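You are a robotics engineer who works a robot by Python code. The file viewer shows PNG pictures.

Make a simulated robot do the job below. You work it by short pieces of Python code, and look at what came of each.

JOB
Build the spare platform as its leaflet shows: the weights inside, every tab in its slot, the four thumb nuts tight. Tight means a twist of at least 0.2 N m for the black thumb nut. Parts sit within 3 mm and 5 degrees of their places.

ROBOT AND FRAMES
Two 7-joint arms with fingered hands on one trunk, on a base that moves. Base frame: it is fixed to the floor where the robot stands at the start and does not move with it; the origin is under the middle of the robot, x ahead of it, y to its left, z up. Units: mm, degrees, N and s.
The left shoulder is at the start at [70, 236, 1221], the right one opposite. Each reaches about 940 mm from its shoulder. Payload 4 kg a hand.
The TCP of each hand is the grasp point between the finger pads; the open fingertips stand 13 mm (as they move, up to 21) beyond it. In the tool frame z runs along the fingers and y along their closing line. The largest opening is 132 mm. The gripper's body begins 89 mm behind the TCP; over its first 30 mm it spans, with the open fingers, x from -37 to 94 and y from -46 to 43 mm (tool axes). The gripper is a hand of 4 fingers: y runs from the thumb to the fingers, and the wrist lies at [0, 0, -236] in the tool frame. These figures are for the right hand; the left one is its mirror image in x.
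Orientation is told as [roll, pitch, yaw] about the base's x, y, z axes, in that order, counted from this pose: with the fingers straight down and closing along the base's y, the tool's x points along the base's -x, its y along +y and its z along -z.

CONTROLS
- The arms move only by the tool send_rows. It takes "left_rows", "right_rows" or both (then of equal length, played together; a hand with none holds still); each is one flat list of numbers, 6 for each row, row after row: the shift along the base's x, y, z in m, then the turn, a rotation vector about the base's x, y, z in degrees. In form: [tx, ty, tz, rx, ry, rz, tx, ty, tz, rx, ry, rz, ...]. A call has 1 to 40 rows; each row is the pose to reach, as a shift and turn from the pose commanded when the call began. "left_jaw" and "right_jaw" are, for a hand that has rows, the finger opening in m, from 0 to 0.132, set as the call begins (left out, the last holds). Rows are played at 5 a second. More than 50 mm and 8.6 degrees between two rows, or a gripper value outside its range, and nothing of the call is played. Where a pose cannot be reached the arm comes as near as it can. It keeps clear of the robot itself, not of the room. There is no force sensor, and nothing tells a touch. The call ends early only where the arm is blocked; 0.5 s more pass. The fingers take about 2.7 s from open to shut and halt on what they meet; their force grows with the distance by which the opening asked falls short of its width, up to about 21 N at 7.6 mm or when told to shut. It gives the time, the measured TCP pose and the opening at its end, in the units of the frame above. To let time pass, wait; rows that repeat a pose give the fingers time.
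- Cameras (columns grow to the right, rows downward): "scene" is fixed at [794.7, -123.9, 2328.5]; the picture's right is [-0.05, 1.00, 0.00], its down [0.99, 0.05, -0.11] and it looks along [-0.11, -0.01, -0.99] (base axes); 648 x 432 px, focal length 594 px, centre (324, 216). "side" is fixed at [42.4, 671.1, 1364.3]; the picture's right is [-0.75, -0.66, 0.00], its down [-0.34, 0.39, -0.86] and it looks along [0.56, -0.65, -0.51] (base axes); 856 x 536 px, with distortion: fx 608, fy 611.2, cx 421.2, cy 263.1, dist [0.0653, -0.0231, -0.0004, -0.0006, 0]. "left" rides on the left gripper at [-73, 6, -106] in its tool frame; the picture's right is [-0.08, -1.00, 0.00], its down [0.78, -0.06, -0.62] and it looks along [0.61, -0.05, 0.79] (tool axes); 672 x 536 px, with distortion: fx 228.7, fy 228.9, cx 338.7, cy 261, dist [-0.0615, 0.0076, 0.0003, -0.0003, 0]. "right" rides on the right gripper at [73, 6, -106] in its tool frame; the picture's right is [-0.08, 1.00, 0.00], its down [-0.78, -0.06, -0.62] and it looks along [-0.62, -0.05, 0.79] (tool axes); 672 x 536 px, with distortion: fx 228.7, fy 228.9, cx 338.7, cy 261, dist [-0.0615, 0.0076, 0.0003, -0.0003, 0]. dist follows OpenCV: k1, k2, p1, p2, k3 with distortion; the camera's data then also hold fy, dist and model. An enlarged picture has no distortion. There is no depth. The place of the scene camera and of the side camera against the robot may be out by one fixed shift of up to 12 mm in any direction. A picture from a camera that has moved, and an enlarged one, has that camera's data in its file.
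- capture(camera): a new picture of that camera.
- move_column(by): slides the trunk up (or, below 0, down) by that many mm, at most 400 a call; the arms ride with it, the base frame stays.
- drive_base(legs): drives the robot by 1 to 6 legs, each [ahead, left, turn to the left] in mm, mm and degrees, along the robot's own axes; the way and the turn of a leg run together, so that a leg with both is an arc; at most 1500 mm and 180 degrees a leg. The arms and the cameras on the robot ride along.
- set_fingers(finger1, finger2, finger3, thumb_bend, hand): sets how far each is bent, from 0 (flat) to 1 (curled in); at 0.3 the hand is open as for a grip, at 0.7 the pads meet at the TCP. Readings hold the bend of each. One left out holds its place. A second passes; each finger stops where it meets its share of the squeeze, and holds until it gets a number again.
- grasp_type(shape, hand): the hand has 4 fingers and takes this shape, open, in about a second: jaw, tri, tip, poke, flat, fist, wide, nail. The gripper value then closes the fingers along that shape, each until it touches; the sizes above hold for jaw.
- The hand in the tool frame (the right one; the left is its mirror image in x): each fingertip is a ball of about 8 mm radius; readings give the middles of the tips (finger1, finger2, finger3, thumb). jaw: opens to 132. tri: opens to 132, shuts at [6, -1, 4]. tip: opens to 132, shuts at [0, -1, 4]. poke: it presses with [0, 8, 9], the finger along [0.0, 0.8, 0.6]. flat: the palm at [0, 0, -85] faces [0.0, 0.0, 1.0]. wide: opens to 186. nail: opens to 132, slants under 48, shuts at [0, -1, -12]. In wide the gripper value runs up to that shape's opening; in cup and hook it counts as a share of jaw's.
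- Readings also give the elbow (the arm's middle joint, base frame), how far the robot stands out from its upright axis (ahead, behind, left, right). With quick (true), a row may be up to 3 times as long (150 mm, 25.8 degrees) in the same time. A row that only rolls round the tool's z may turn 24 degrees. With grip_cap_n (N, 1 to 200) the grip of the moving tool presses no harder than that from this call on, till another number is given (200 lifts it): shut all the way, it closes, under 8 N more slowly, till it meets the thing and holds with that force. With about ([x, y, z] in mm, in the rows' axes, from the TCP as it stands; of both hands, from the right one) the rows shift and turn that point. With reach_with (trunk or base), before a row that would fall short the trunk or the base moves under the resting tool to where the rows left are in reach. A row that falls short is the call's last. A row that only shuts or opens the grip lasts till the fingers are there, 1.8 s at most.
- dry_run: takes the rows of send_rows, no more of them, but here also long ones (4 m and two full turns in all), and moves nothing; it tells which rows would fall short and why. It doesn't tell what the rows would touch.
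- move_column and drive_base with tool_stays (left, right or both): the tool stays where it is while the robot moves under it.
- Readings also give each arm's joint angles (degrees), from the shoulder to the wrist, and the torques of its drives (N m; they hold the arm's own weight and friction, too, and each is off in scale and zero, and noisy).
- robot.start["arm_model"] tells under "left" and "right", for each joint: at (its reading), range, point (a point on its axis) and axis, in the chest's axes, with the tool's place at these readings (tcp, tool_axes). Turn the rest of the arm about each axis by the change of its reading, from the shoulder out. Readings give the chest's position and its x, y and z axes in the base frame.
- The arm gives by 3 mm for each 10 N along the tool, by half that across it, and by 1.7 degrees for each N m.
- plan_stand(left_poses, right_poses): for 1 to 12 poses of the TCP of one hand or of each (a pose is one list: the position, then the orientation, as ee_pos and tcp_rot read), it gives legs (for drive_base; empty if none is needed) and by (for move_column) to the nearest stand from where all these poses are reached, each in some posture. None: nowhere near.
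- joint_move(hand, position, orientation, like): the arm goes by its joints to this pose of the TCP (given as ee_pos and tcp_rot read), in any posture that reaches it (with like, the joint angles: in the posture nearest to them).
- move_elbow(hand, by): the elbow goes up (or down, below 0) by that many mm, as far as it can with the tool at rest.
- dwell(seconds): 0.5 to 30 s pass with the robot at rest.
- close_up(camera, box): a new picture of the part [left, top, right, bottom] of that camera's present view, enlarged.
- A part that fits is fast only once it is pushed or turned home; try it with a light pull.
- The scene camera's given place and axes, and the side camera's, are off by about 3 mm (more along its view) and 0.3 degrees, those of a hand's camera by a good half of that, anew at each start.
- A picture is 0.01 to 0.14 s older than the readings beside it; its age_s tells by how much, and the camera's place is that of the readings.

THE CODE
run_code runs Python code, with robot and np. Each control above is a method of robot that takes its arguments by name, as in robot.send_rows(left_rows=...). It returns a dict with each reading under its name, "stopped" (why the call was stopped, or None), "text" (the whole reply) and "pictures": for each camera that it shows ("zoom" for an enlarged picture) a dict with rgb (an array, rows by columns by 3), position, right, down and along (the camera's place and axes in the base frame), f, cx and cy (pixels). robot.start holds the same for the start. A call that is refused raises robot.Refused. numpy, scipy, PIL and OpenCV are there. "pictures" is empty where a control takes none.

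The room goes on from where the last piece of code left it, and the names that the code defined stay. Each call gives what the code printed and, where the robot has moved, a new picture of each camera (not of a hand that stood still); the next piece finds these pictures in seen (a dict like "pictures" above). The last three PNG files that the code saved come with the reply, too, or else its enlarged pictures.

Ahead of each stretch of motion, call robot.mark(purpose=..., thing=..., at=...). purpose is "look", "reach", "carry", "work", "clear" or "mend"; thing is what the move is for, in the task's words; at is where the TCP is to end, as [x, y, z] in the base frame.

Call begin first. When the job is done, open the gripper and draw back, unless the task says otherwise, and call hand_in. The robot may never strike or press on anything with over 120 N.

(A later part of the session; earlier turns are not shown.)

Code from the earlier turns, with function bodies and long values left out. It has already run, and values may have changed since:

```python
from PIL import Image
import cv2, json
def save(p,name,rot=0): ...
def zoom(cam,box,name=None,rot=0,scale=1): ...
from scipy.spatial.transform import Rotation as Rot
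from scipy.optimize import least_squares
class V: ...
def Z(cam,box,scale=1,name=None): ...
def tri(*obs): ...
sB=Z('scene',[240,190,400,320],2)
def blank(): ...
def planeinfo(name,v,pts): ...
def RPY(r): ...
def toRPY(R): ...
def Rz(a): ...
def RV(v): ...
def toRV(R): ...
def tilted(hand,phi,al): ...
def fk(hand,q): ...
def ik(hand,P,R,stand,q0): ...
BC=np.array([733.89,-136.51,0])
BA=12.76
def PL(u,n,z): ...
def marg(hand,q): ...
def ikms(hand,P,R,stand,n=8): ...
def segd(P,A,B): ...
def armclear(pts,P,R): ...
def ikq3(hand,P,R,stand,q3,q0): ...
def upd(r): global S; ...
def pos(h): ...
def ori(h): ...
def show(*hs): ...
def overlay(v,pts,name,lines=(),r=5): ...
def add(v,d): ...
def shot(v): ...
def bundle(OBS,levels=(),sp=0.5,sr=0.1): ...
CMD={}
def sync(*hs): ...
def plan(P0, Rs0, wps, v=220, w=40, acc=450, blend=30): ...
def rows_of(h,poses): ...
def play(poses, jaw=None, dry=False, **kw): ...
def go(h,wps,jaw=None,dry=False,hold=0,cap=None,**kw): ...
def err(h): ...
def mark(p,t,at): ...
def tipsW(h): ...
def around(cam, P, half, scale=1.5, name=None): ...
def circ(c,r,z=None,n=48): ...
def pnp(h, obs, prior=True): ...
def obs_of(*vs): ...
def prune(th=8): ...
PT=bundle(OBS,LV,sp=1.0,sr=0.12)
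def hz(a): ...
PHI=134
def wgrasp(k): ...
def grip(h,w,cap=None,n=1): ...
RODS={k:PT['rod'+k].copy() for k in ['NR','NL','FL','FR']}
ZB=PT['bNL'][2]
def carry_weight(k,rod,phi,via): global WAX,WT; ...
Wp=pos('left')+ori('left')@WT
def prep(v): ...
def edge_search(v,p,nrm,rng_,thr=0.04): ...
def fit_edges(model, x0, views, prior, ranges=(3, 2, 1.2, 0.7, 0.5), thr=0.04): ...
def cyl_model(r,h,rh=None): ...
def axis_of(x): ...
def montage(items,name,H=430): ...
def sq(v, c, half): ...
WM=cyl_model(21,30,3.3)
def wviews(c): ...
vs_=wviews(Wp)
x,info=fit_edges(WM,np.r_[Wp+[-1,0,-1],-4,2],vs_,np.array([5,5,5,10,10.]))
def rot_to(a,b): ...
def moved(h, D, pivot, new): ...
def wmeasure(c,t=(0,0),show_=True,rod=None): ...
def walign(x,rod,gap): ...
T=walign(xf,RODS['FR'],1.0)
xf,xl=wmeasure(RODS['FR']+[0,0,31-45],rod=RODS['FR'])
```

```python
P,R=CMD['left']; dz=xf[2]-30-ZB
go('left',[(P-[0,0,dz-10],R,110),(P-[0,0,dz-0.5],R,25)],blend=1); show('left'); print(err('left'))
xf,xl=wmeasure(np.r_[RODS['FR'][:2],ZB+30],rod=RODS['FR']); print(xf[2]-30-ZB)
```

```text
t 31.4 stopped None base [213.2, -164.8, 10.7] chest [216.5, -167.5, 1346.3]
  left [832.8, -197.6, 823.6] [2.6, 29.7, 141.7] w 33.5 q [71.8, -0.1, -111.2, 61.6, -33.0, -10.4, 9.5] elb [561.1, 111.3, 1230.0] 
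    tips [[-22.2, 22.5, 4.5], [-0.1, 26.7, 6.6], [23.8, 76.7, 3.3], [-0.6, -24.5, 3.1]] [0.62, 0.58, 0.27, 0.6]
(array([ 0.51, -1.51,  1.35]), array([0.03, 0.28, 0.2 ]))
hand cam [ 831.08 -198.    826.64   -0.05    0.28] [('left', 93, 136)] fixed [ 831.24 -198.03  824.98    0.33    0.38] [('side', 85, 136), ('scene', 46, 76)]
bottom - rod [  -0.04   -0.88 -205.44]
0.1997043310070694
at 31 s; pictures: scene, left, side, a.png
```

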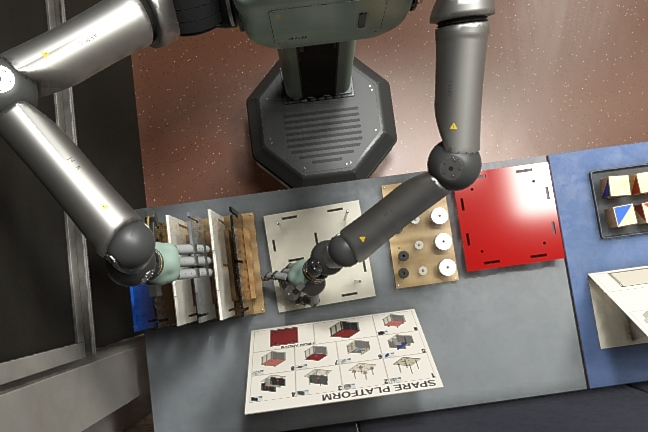

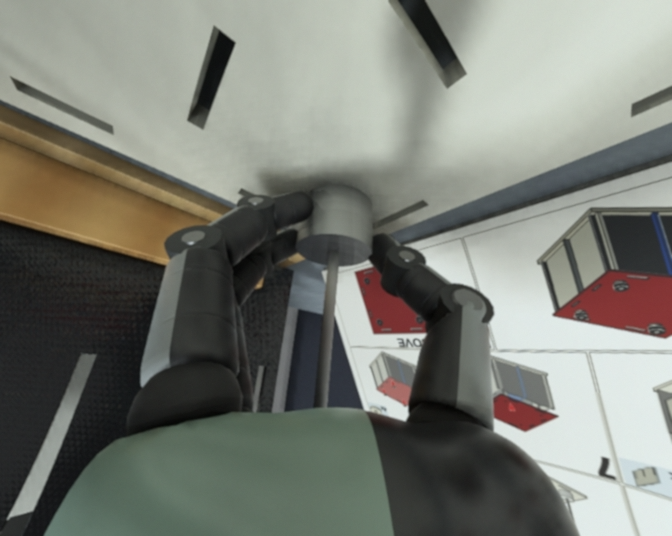

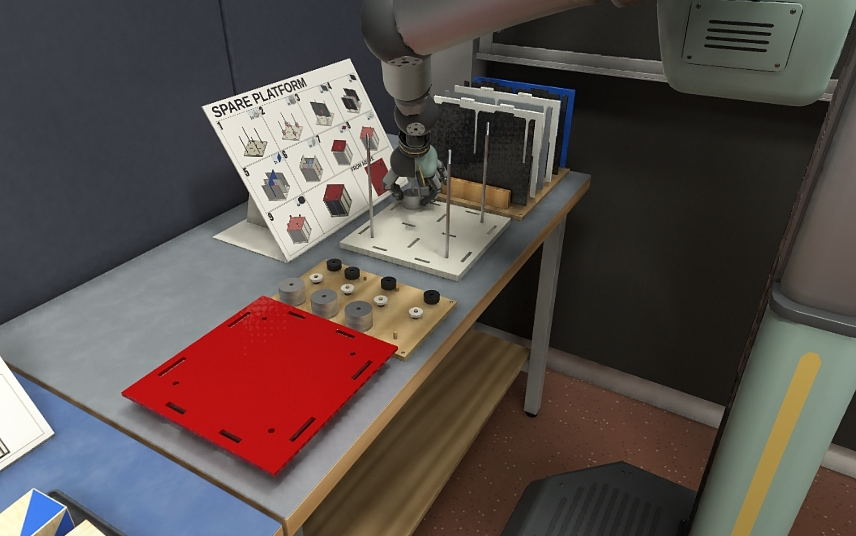

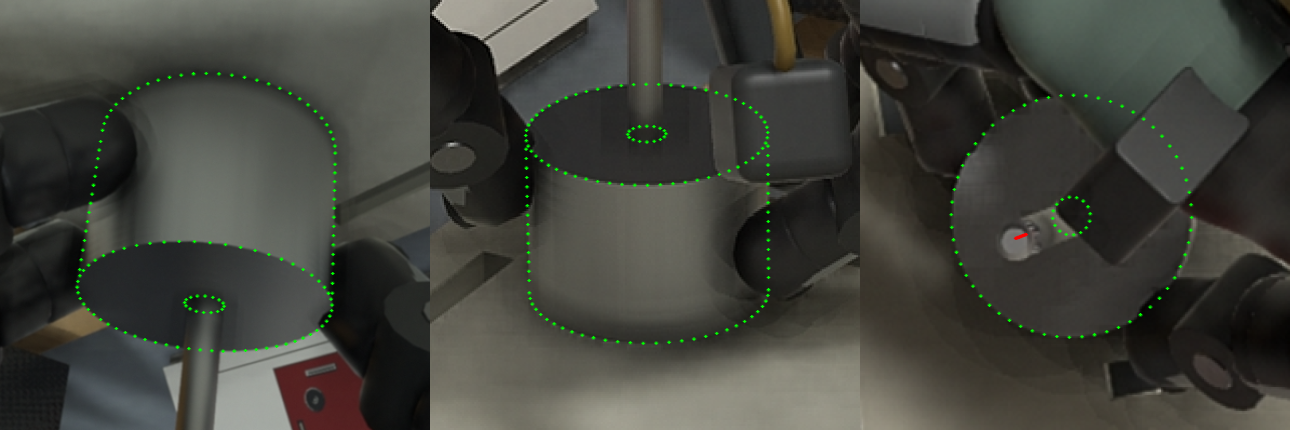

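```python
RW=tilted('left',PHI,37.5)
def wgrasp(k): return PT[k]+[0,0,-6.3]-2*hz(PHI)-RW@np.array([0,-0.5,5])
def next_weight(k,phi,via):
    P,R=CMD['left']; mark('clear','weight',P+[0,0,220]); grip('left',54)
    sync('left'); P,R=CMD['left']; G=wgrasp(k); up=P+hz(phi)*14; up[2]=1050
    mark('reach','weight',G)
    wps=[(P+hz(phi)*12+[0,0,35],R,90),(up,R)]+([(np.array([via[0],via[1],1050]),RW)] if via else [])+[(G+[0,0,70],RW),(G+[0,0,14],RW,90)]
    go('left',wps,blend=[15,25,60,30] if via else [15,25,30])
    sync('left'); go('left',[(G,RW,40)]); show('left'); print(err('left'))
def wcheck(k):
    pts={'w':PT[k]}; pts.update({'t%d'%i:t for i,t in enumerate(tipsW('left'))})
    a=sq(around('left',PT[k],120,1),PT[k],55); b=sq(around('scene',PT[k],54,1.5),PT[k],70)
    montage([(v_,[(circ(PT[k],21),(0,255,0)),(tipsW('left'),(255,0,0))]) for v_ in (a,b)],'a.png')
next_weight('w2',141,(660,90)); wcheck('w2')
```

```text
t 39.7 stopped None base [213.2, -164.8, 10.7] chest [214.4, -163.7, 1346.9]
  left [617.3, 162.2, 818.5] [0.2, 37.5, 133.7] w 53.7 q [64.9, 67.3, -115.3, 105.1, -10.6, -1.8, -32.3] elb [318.4, 408.2, 1269.6] 
    tips [[-23.7, 33.7, 5.3], [-0.3, 34.8, 6.0], [23.9, 102.8, -12.1], [-0.2, -36.4, 3.5]] [0.54, 0.54, 0.01, 0.54]
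(array([ 0.44, -1.55,  0.48]), array([-0.11,  0.11, -0.42]))
at 40 s; pictures: scene, left, side, a.png
```

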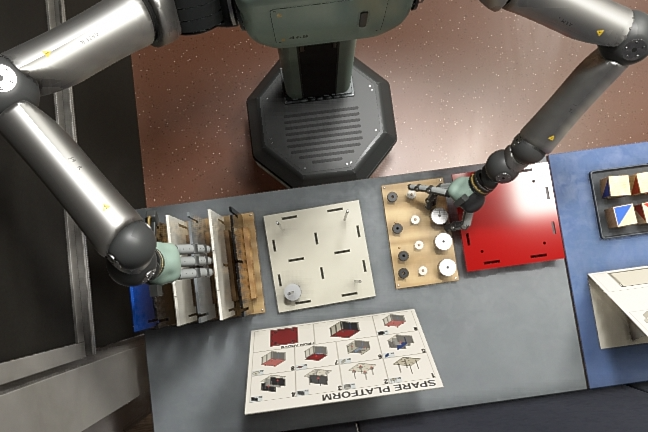

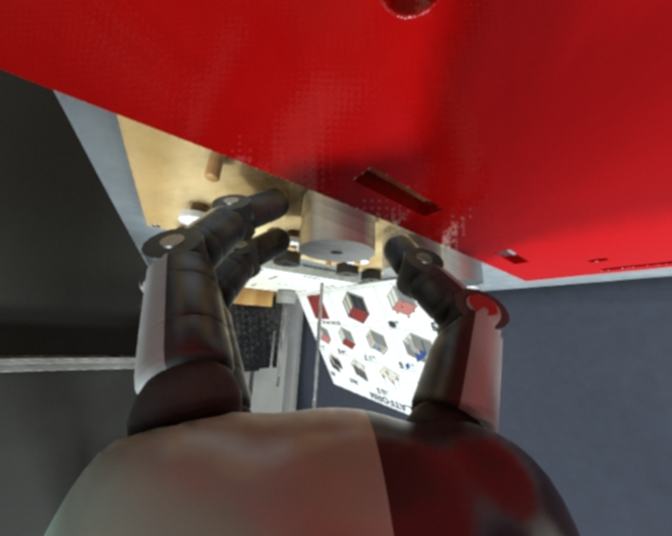

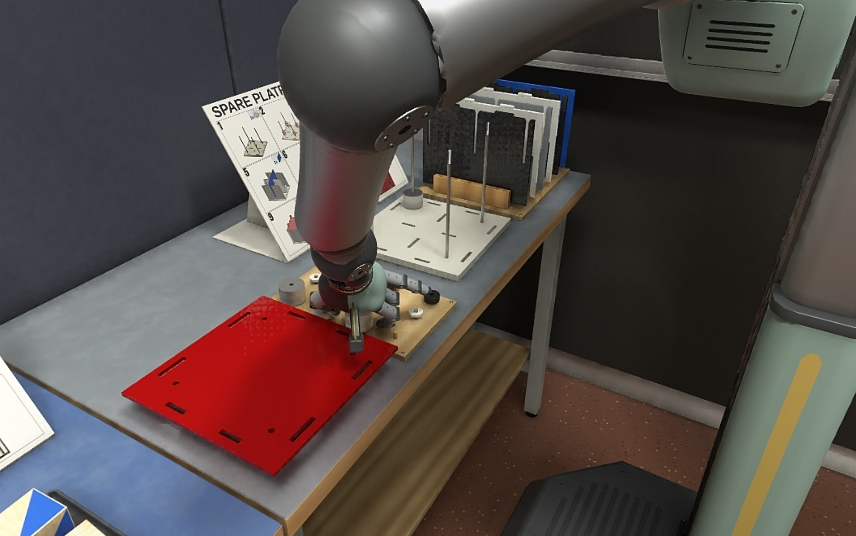

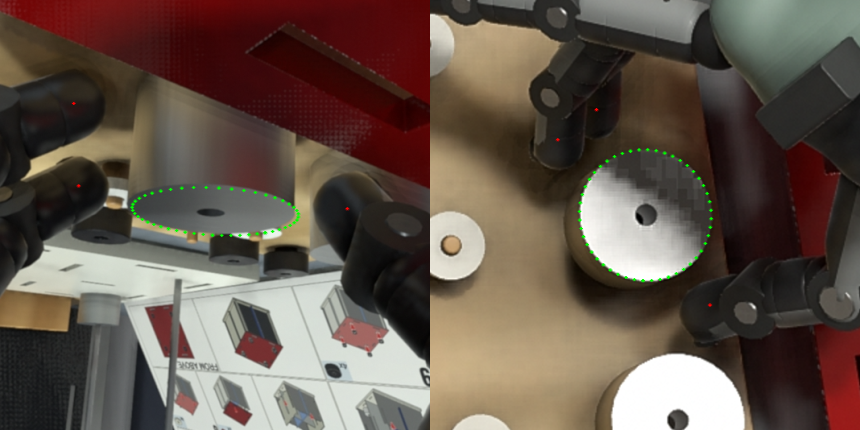

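```python
def segs(poly,step=4,trim=1.0,closed=True):
    P=[];T=[]; poly=np.array(poly,float)
    for i in range(len(poly)-(0 if closed else 1)):
        a,b=poly[i],poly[(i+1)%len(poly)]; L=np.linalg.norm(b-a); t=(b-a)/L; n=max(1,int((L-2*trim)/step)+1)
        for s_ in (np.linspace(trim,L-trim,n) if n>1 else [L/2]): P.append(a+t*s_); T.append(t)
    return np.array(P),np.array(T)
def rect(u,n,du,dn,z=0): return [[u-du,n-dn,z],[u+du,n-dn,z],[u+du,n+dn,z],[u-du,n+dn,z]]
def cat(L): return np.vstack([a[0] for a in L]),np.vstack([a[1] for a in L])
PLATE=cat([segs(rect(0,0,125,125),8,3)]+[segs(rect(u,n,3.2,20.3),5,2) for u in(-110,0,110) for n in(-60,60)]+[segs(rect(u,n,15.3,3.2),5,2) for u in(-45,45) for n in(-110,0,110)])
def plate_model(x,v): R=Rz(x[2]); return PLATE[0]@R.T+[x[0],x[1],ZB],PLATE[1]@R.T
c0=np.mean(list(RODS.values()),0); ZR=c0[2]
X0,info=fit_edges(plate_model,[c0[0],c0[1],12.76],[sB],np.array([5,5,2.]),ranges=(2,1.2,0.8)); print(X0,info,c0)
RL={k:Rz(-X0[2])@(RODS[k]-[X0[0],X0[1],0]) for k in RODS}; print(RL)
XP=X0.copy()
def plate_update():
    global XP,BC,BA
    v=Z('scene',[240,190,400,320],2); XP,info=fit_edges(plate_model,XP,[v],np.array([5,5,2.]),ranges=(2.5,1.5,0.8)); print('plate',XP,XP-X0,info)
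    BC=np.array([XP[0],XP[1],0]); BA=XP[2]
    for k in RODS: RODS[k]=BC+Rz(BA)@RL[k]
plate_update()
def carry_weight(k,rod,phi,via,pre=5.0):
    global WT
    grip('left',0,cap=16,n=4)
    sync('left'); P,R=CMD['left']; WT=R.T@(PT[k]-P)
    R2=Rz(phi-PHI)@RV(pre*np.cross([0,0,1.],-hz(PHI)))@R; T=RODS[rod]+[0,0,30+7]-R2@WT
    mark('carry','weight',T)
    go('left',[(P+[0,0,30],R,70),(np.array([via[0],via[1],T[2]+14]),Rz((phi-PHI)/2)@R),(T+[0,0,14],R2),(T,R2,50)],blend=[12,60,10],hold=1)
    show('left'); return wmeasure(pos('left')+ori('left')@WT+hz(phi)*1.5,rod=RODS[rod])
xf,xl=carry_weight('w2','NR',146,(640,80))
```

```text
[ 735.55 -137.38   12.88] [('scene', 107, 316)] [ 735.37 -137.15 1000.37]
{'NR': array([ -80.13,  -79.71, 1000.26]), 'NL': array([ -80.  ,   80.26, 1000.39]), 'FL': array([  79.83,   80.24, 1000.4 ]), 'FR': array([  79.79,  -79.76, 1000.42])}
plate [ 735.54 -137.38   12.85] [-0.01  0.   -0.02] [('scene', 105, 316)]
t 46.5 stopped None base [213.2, -164.8, 10.7] chest [214.2, -165.2, 1345.7]
  left [677.4, -233.8, 1034.7] [0.1, 32.7, 145.9] w 34.8 q [93.8, 4.1, -100.3, 113.3, -63.5, -29.7, 59.8] elb [579.0, 139.9, 1359.9] 
    tips [[-23.3, 21.8, 5.5], [-0.2, 24.8, 4.8], [22.8, 82.1, 2.0], [-0.6, -27.5, 3.2]] [0.62, 0.6, 0.22, 0.59]
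hand cam [ 674.47 -229.34 1036.66    1.55   -3.79] [('left', 122, 136)] fixed [ 674.7  -231.18 1036.59    1.56   -3.67] [('side', 108, 136), ('scene', 50, 76)]
bottom - rod [-1.27  3.65  6.4 ]
at 47 s; pictures: scene, left, side, a.png
```

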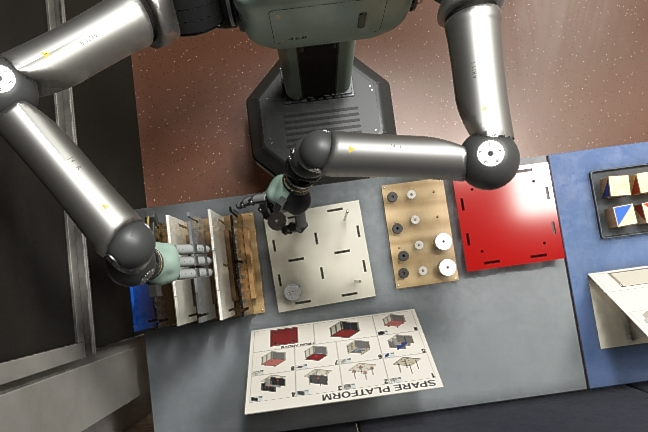

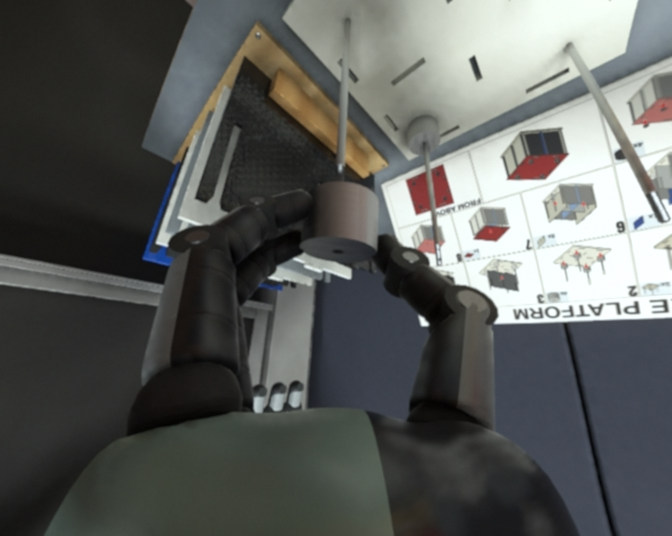

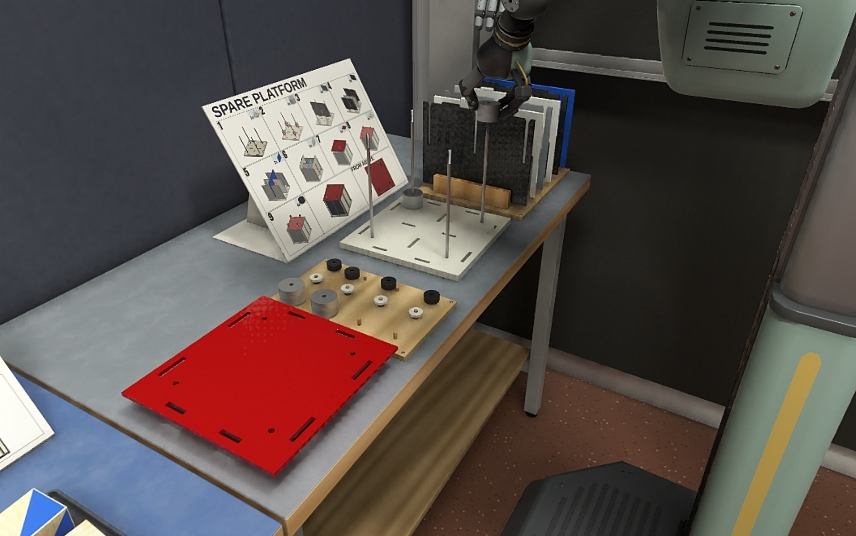

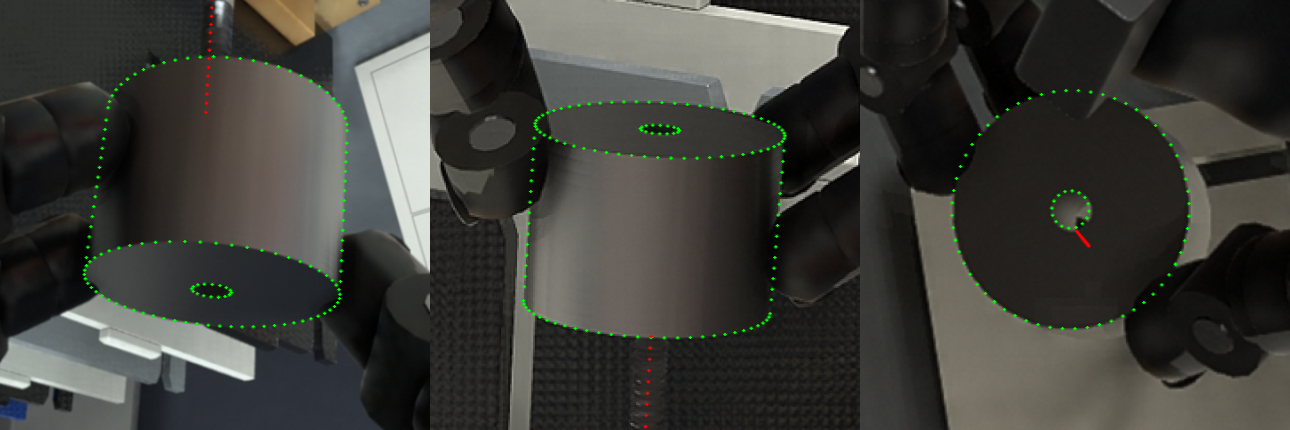

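```python
def insert_weight(rod,xf):
    Rd=RODS[rod]
    T=walign(xf,Rd,2.5); mark('carry','weight',T[0]-[0,0,208])
    go('left',[(*T,15)],w=10,hold=1)
    xf,xl=wmeasure(Rd+[0,0,32.5],rod=Rd)
    e=xf[:3]-30*axis_of(xf)-Rd
    if np.linalg.norm(e[:2])>2.2 or np.abs(xf[3:]).max()>1.5 or abs(e[2]-2.5)>2: print('off'); return xf
    T=walign(xf,Rd,1.0)
    go('left',[(*T,10),(T[0]-[0,0,7],T[1],15),(T[0]-[0,0,16],T[1],40)],blend=1)
    xf,xl=wmeasure(Rd+[0,0,15],rod=Rd); e=xf[:3]-30*axis_of(xf)-Rd
    if np.linalg.norm(e[:2])>1.2 or np.abs(xf[3:]).max()>2 or abs(e[2]+15)>2.5: print('not on'); return xf
    P,R=CMD['left']; dz=xf[2]-30-ZB
    go('left',[(P-[0,0,dz-10],R,110),(P-[0,0,dz-0.5],R,25)],blend=1); show('left'); print(err('left'))
    xf,xl=wmeasure(np.r_[Rd[:2],ZB+30],rod=Rd); print('over plate',xf[2]-30-ZB); return xf
xf=insert_weight('NR',xf)
```

```text
hand cam [ 674.85 -232.25 1032.     -0.08   -0.49] [('left', 123, 136)] fixed [ 674.67 -233.19 1032.07    0.09   -0.28] [('side', 108, 136), ('scene', 44, 76)]
bottom - rod [-0.52 -0.14  1.81]
hand cam [ 675.47 -232.57 1015.64   -0.4     0.  ] [('left', 113, 136)] fixed [ 675.73 -233.65 1015.75   -0.22    0.17] [('side', 104, 136), ('scene', 51, 76)]
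bottom - rod [  0.69  -0.83 -14.51]
t 51.6 stopped None base [213.2, -164.8, 10.7] chest [214.7, -166.3, 1345.4]
  left [677.4, -236.1, 823.1] [3.0, 36.2, 147.5] w 34.2 q [72.8, 3.7, -122.6, 95.4, -22.6, -41.0, 28.3] elb [559.3, 136.3, 1226.7] 
    tips [[-23.3, 21.8, 5.5], [0.4, 23.8, 4.6], [22.8, 79.6, 3.8], [-0.6, -27.5, 3.2]] [0.62, 0.6, 0.26, 0.59]
(array([ 0.95,  1.19, -1.18]), array([ 0.19, -0.31,  0.1 ]))
hand cam [ 676.33 -233.3   824.65   -0.61   -0.01] [('left', 86, 136)] fixed [ 674.84 -233.1   825.27   -0.59    0.19] [('side', 95, 136), ('scene', 49, 76)]
bottom - rod [   0.     -0.29 -204.99]
over plate 0.4902560707707835
at 52 s; pictures: scene, left, side, a.png
```

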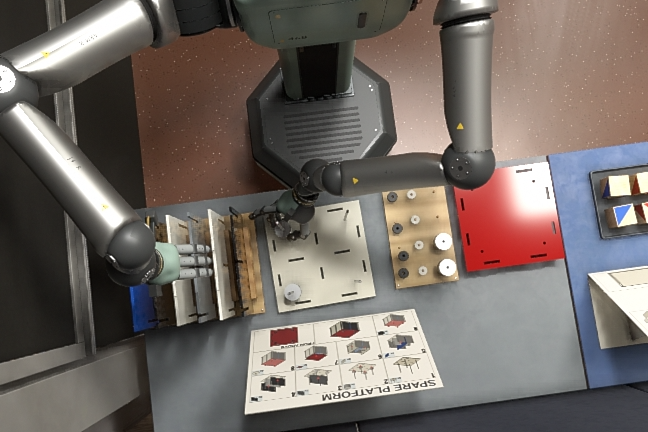

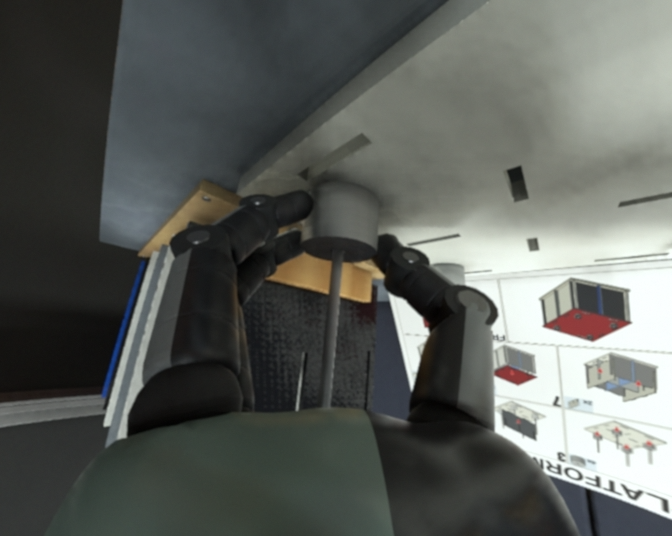

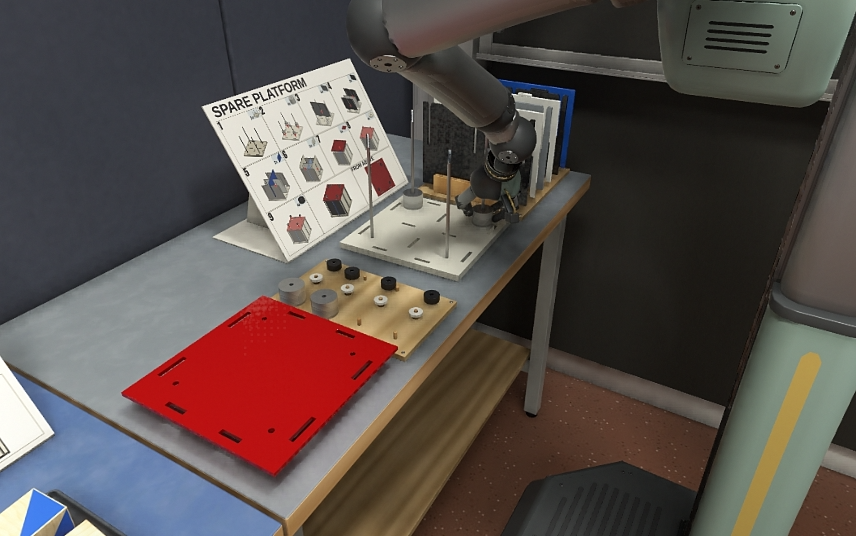

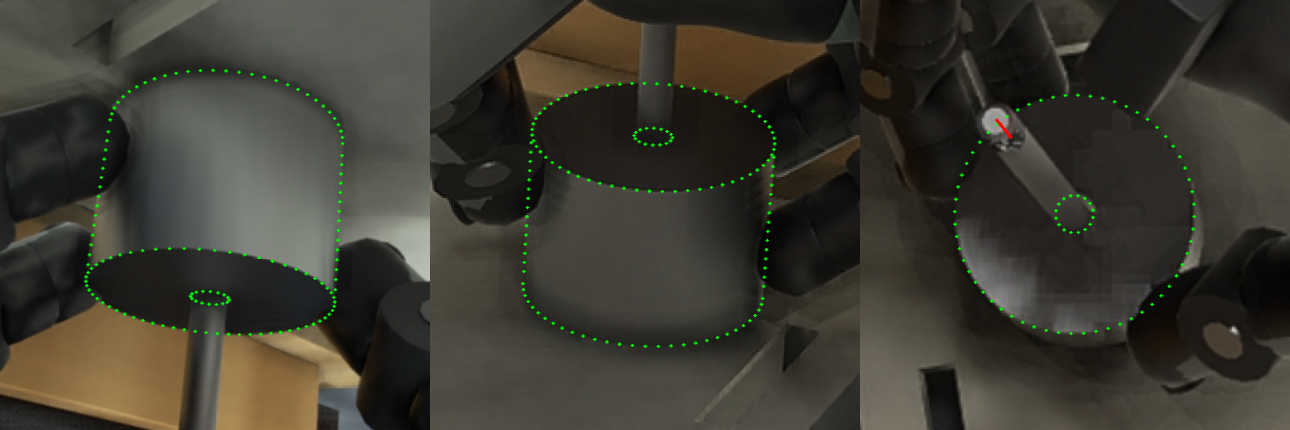

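```python
next_weight('w3',147,(660,60)); plate_update()
if np.abs(err('left')[0]).max()<2.5:
    xf,xl=carry_weight('w3','FL',146,(730,90),pre=2)
```

```text
t 59.8 stopped None base [213.2, -164.8, 10.7] chest [214.1, -162.4, 1344.8]
  left [680.5, 176.6, 818.7] [0.0, 37.1, 133.9] w 54.6 q [69.2, 60.9, -115.0, 95.5, -14.2, 3.4, -28.2] elb [355.4, 398.3, 1263.3] 
    tips [[-23.0, 35.0, 4.7], [0.8, 34.8, 4.6], [23.3, 102.0, -11.2], [-0.6, -36.3, 2.5]] [0.54, 0.54, 0.01, 0.53]
(array([-1.11,  0.28,  0.75]), array([ 0.29,  0.28, -0.1 ]))
plate [ 735.57 -137.39   12.87] [ 0.02 -0.01 -0.01] [('scene', 111, 316)]
t 65.5 stopped None base [213.2, -164.8, 10.7] chest [214.4, -164.4, 1342.1]
  left [791.2, -41.4, 1034.0] [0.1, 35.1, 145.9] w 34.0 q [92.0, 34.4, -101.6, 107.8, -47.3, -17.5, 22.9] elb [502.8, 306.0, 1348.4] 
    tips [[-22.8, 18.3, 5.1], [0.0, 26.5, 5.6], [23.5, 78.2, 4.3], [-0.1, -27.4, 3.3]] [0.64, 0.59, 0.26, 0.58]
hand cam [ 794.1   -41.38 1035.1    -2.48   -1.98] [('left', 114, 136)] fixed [ 795.84  -42.12 1035.72   -2.34   -1.65] [('side', 113, 136), ('scene', 48, 76)]
bottom - rod [1.54 0.12 5.36]
at 66 s; pictures: scene, left, side, a.png
```

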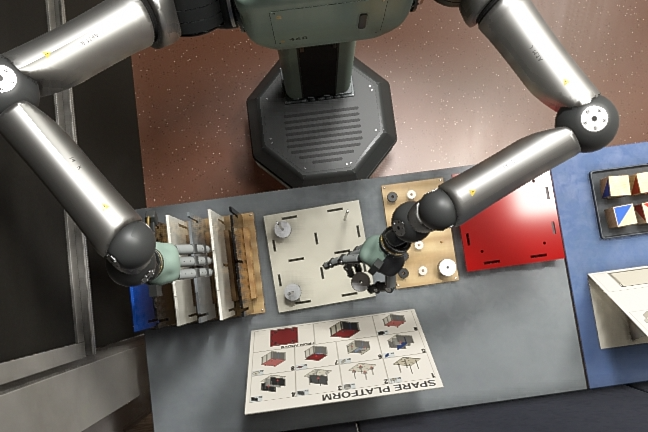

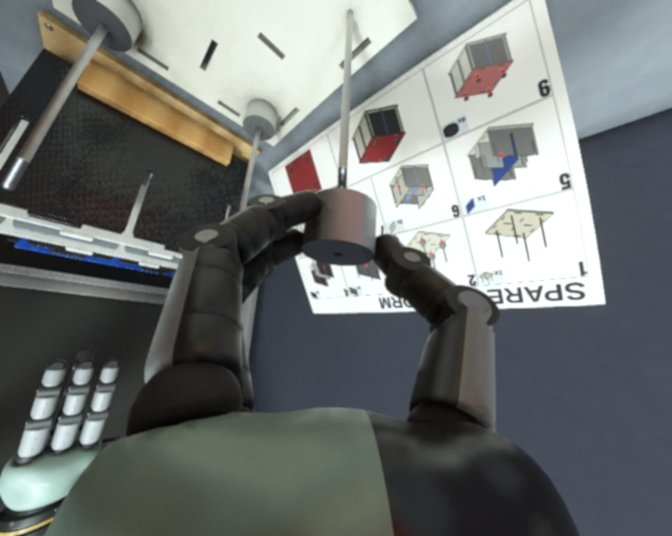

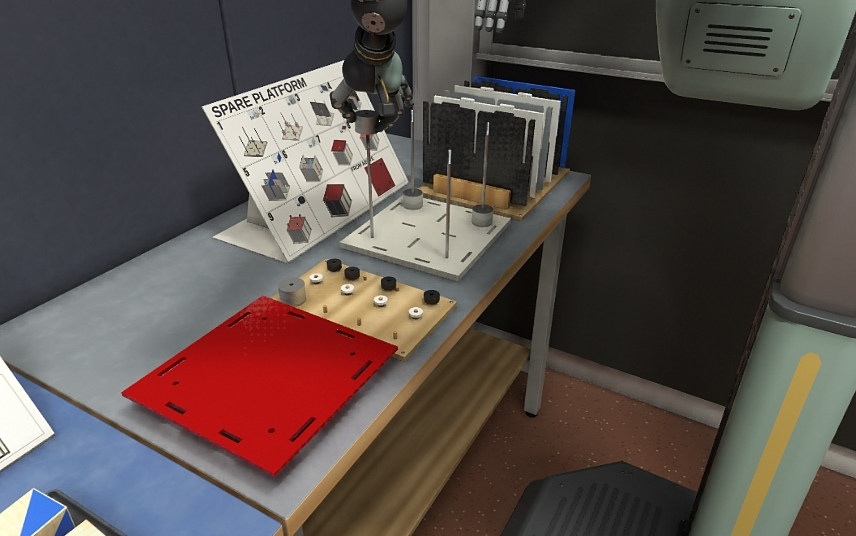

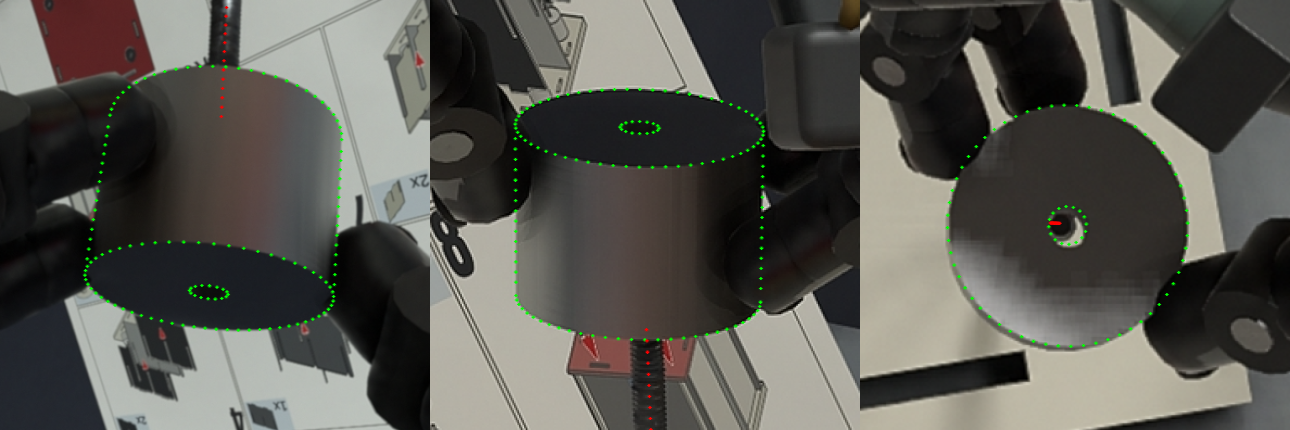

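```python
xf=insert_weight('FL',xf)
```

```text
hand cam [ 794.68  -41.05 1035.88   -0.11    0.08] [('left', 120, 136)] fixed [ 795.91  -41.53 1034.73   -0.23   -0.  ] [('side', 114, 136), ('scene', 53, 76)]
bottom - rod [ 0.5  -0.15  4.34]
hand cam [ 796.31  -40.52 1016.1     0.08   -0.06] [('left', 117, 136)] fixed [ 796.19  -41.21 1015.98    0.46    0.2 ] [('side', 114, 136), ('scene', 52, 76)]
bottom - rod [  0.42   0.07 -14.41]
t 70.7 stopped None base [213.2, -164.8, 10.7] chest [214.8, -164.7, 1345.8]
  left [792.8, -41.3, 823.1] [3.2, 34.0, 147.8] w 33.5 q [70.5, 27.5, -110.3, 86.1, -23.6, -17.8, 3.3] elb [503.2, 265.1, 1226.9] 
    tips [[-22.7, 17.6, 4.7], [-0.3, 25.3, 4.4], [23.2, 76.6, 3.9], [-0.1, -27.4, 3.3]] [0.65, 0.6, 0.27, 0.58]
(array([ 2.12, -0.96,  0.44]), array([ 0.26, -0.47,  0.11]))
hand cam [794.86 -41.55 825.66  -0.1    0.2 ] [('left', 108, 136)] fixed [796.13 -42.02 825.06  -0.1   -0.07] [('side', 96, 136), ('scene', 50, 76)]
bottom - rod [   0.65   -0.6  -205.33]
over plate 0.2831857959414492
at 71 s; pictures: scene, left, side, a.png
```

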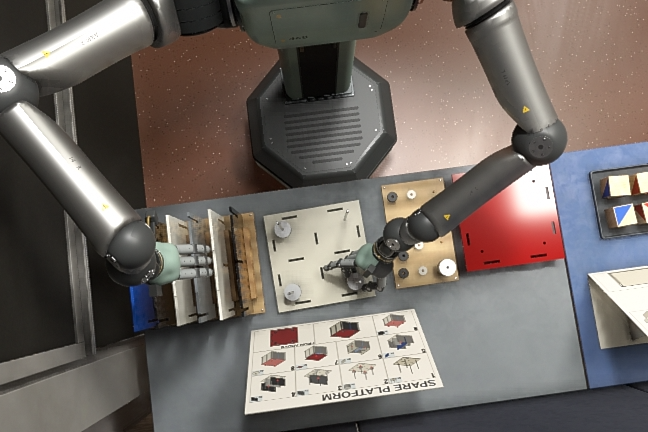

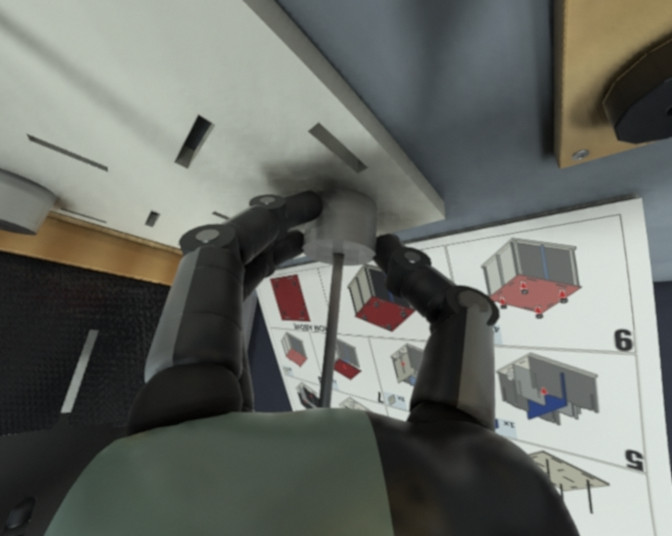

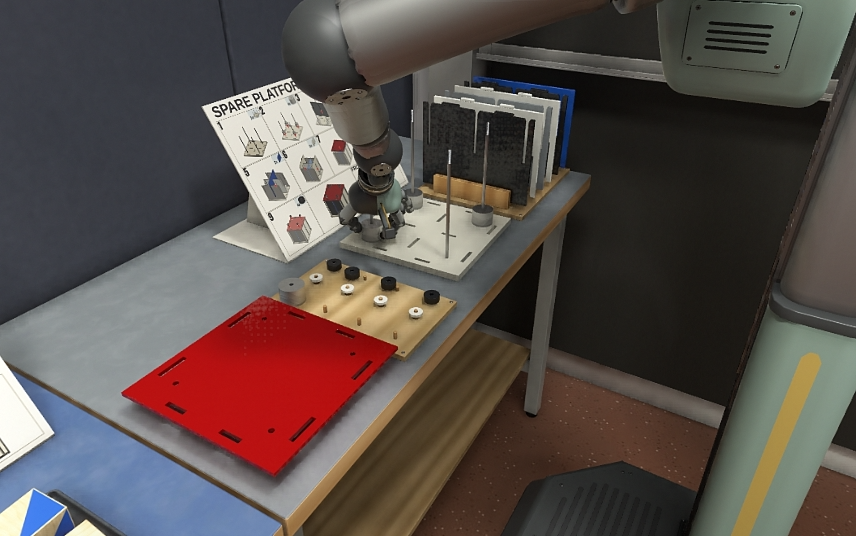

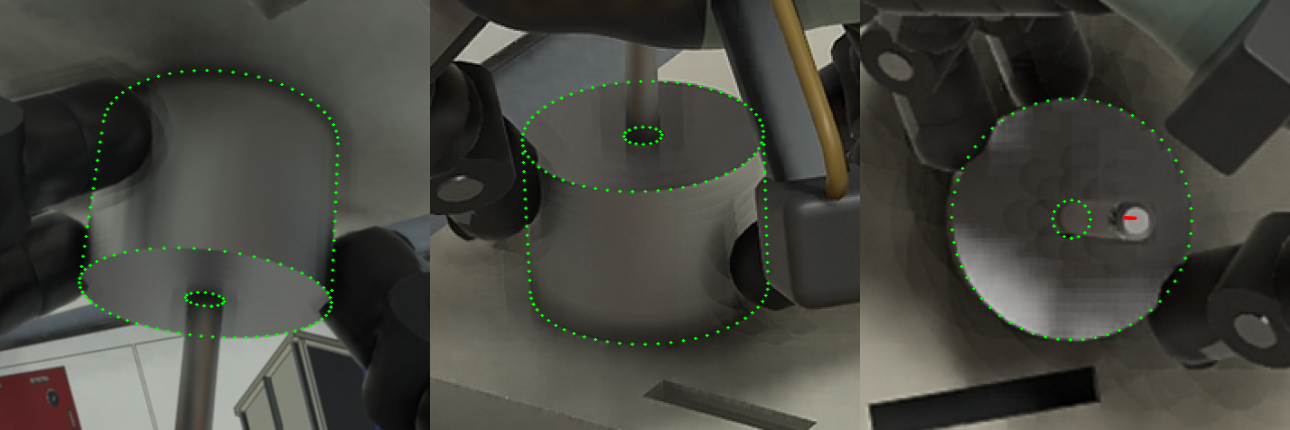

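```python
P,R=CMD['left']; mark('clear','weight',P+hz(147)*40+[0,0,50]); grip('left',54)
sync('left'); P,R=CMD['left']; G=wgrasp('w4'); mark('reach','weight',G)
go('left',[(P+hz(147)*8+[0,0,28],R,80),(P+hz(140)*42+[0,0,55],R,120),(G+[0,0,60],RW),(G+[0,0,14],RW,90)],blend=[10,20,30])
sync('left'); go('left',[(G,RW,40)]); show('left'); print(err('left')); plate_update()
if np.abs(err('left')[0]).max()<2.5:
    xf,xl=carry_weight('w4','NL',140,(700,70),pre=2)
```

```text
t 76.9 stopped None base [213.2, -164.8, 10.7] chest [213.8, -163.4, 1344.9]
  left [747.3, 189.2, 819.4] [-0.1, 37.4, 133.8] w 55.2 q [73.0, 52.4, -117.3, 82.8, -14.4, 10.5, -24.3] elb [405.0, 371.2, 1263.7] 
    tips [[-23.7, 35.3, 4.7], [-0.3, 35.0, 4.8], [23.3, 102.8, -12.5], [0.1, -37.3, 2.6]] [0.54, 0.54, 0.0, 0.53]
(array([0.74, 0.37, 1.46]), array([ 0.13,  0.01, -0.14]))
plate [ 735.55 -137.38   12.85] [-0.01 -0.   -0.03] [('scene', 108, 316)]
t 82.8 stopped None base [213.2, -164.8, 10.7] chest [214.1, -164.5, 1343.1]
  left [639.7, -77.3, 1036.5] [0.0, 35.2, 139.6] w 34.2 q [96.3, 37.8, -107.2, 135.1, -49.0, -29.5, 36.1] elb [487.7, 318.1, 1363.3] 
    tips [[-23.7, 21.5, 5.5], [-0.3, 27.6, 5.6], [22.9, 77.9, 4.1], [-0.3, -26.6, 3.1]] [0.63, 0.58, 0.26, 0.6]
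hand cam [ 639.78  -77.12 1038.75   -3.5     0.95] [('left', 119, 136)] fixed [ 639.17  -77.88 1037.74   -3.38    1.05] [('side', 116, 136), ('scene', 50, 76)]
bottom - rod [ 1.23 -1.52  7.41]
at 83 s; pictures: scene, left, side, a.png
```

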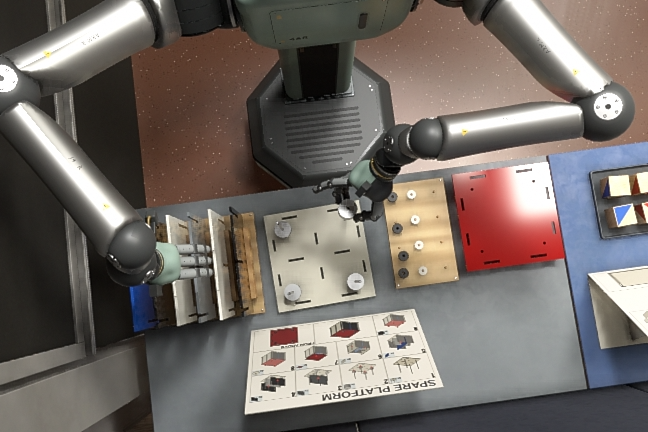

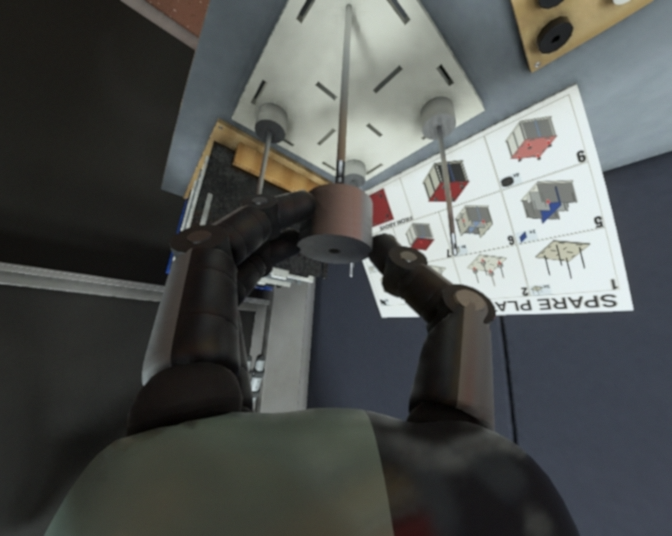

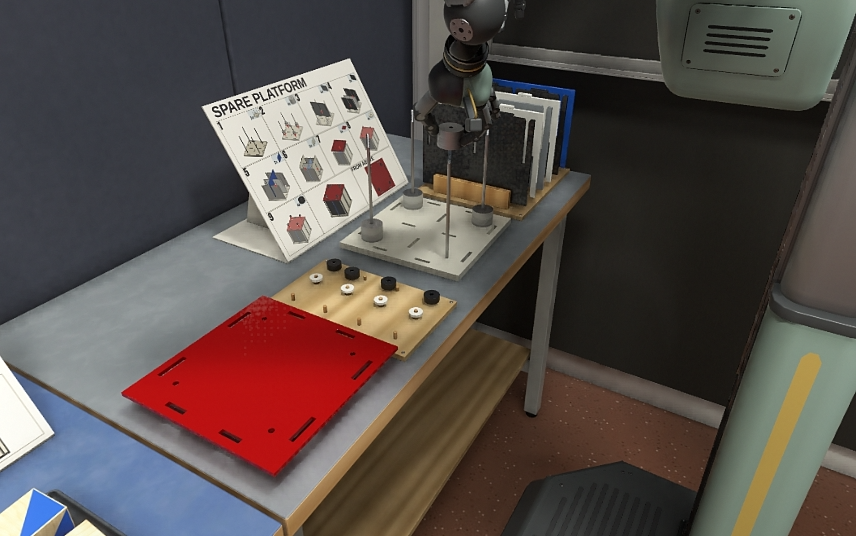

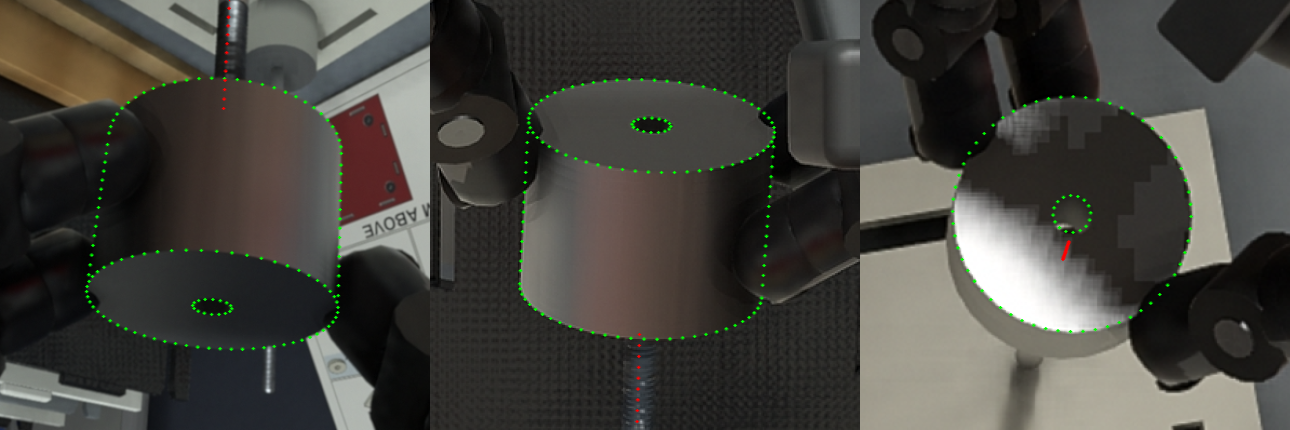

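```python
xf=insert_weight('NL',xf)
```

```text
hand cam [ 639.06  -76.72 1033.2     0.11   -0.11] [('left', 121, 136)] fixed [ 639.23  -77.09 1032.7     0.17   -0.03] [('side', 115, 136), ('scene', 50, 76)]
bottom - rod [-0.57 -0.16  2.31]
hand cam [ 639.64  -76.83 1015.32   -0.45   -0.06] [('left', 124, 136)] fixed [ 639.76  -77.24 1015.21   -0.49    0.1 ] [('side', 117, 136), ('scene', 55, 76)]
bottom - rod [  0.31  -0.39 -15.18]
t 88.5 stopped None base [213.2, -164.8, 10.7] chest [213.4, -164.6, 1343.9]
  left [639.6, -75.1, 825.8] [1.4, 32.2, 140.3] w 33.9 q [71.6, 32.8, -120.3, 111.4, -19.1, -35.1, 3.4] elb [487.2, 297.1, 1229.2] 
    tips [[-22.7, 20.1, 5.0], [-0.3, 27.6, 5.6], [23.0, 77.4, 3.8], [-0.3, -26.6, 3.1]] [0.63, 0.58, 0.27, 0.6]
(array([-0.31, -0.07,  0.96]), array([ 0.13, -0.14, -0.33]))
hand cam [640.79 -75.76 826.72  -0.19  -0.59] [('left', 92, 136)] fixed [639.93 -77.34 825.23  -0.29  -0.24] [('side', 103, 136), ('scene', 50, 76)]
bottom - rod [   0.38   -0.3  -205.15]
over plate 0.4524280860508725
at 88 s; pictures: scene, left, side, a.png
```

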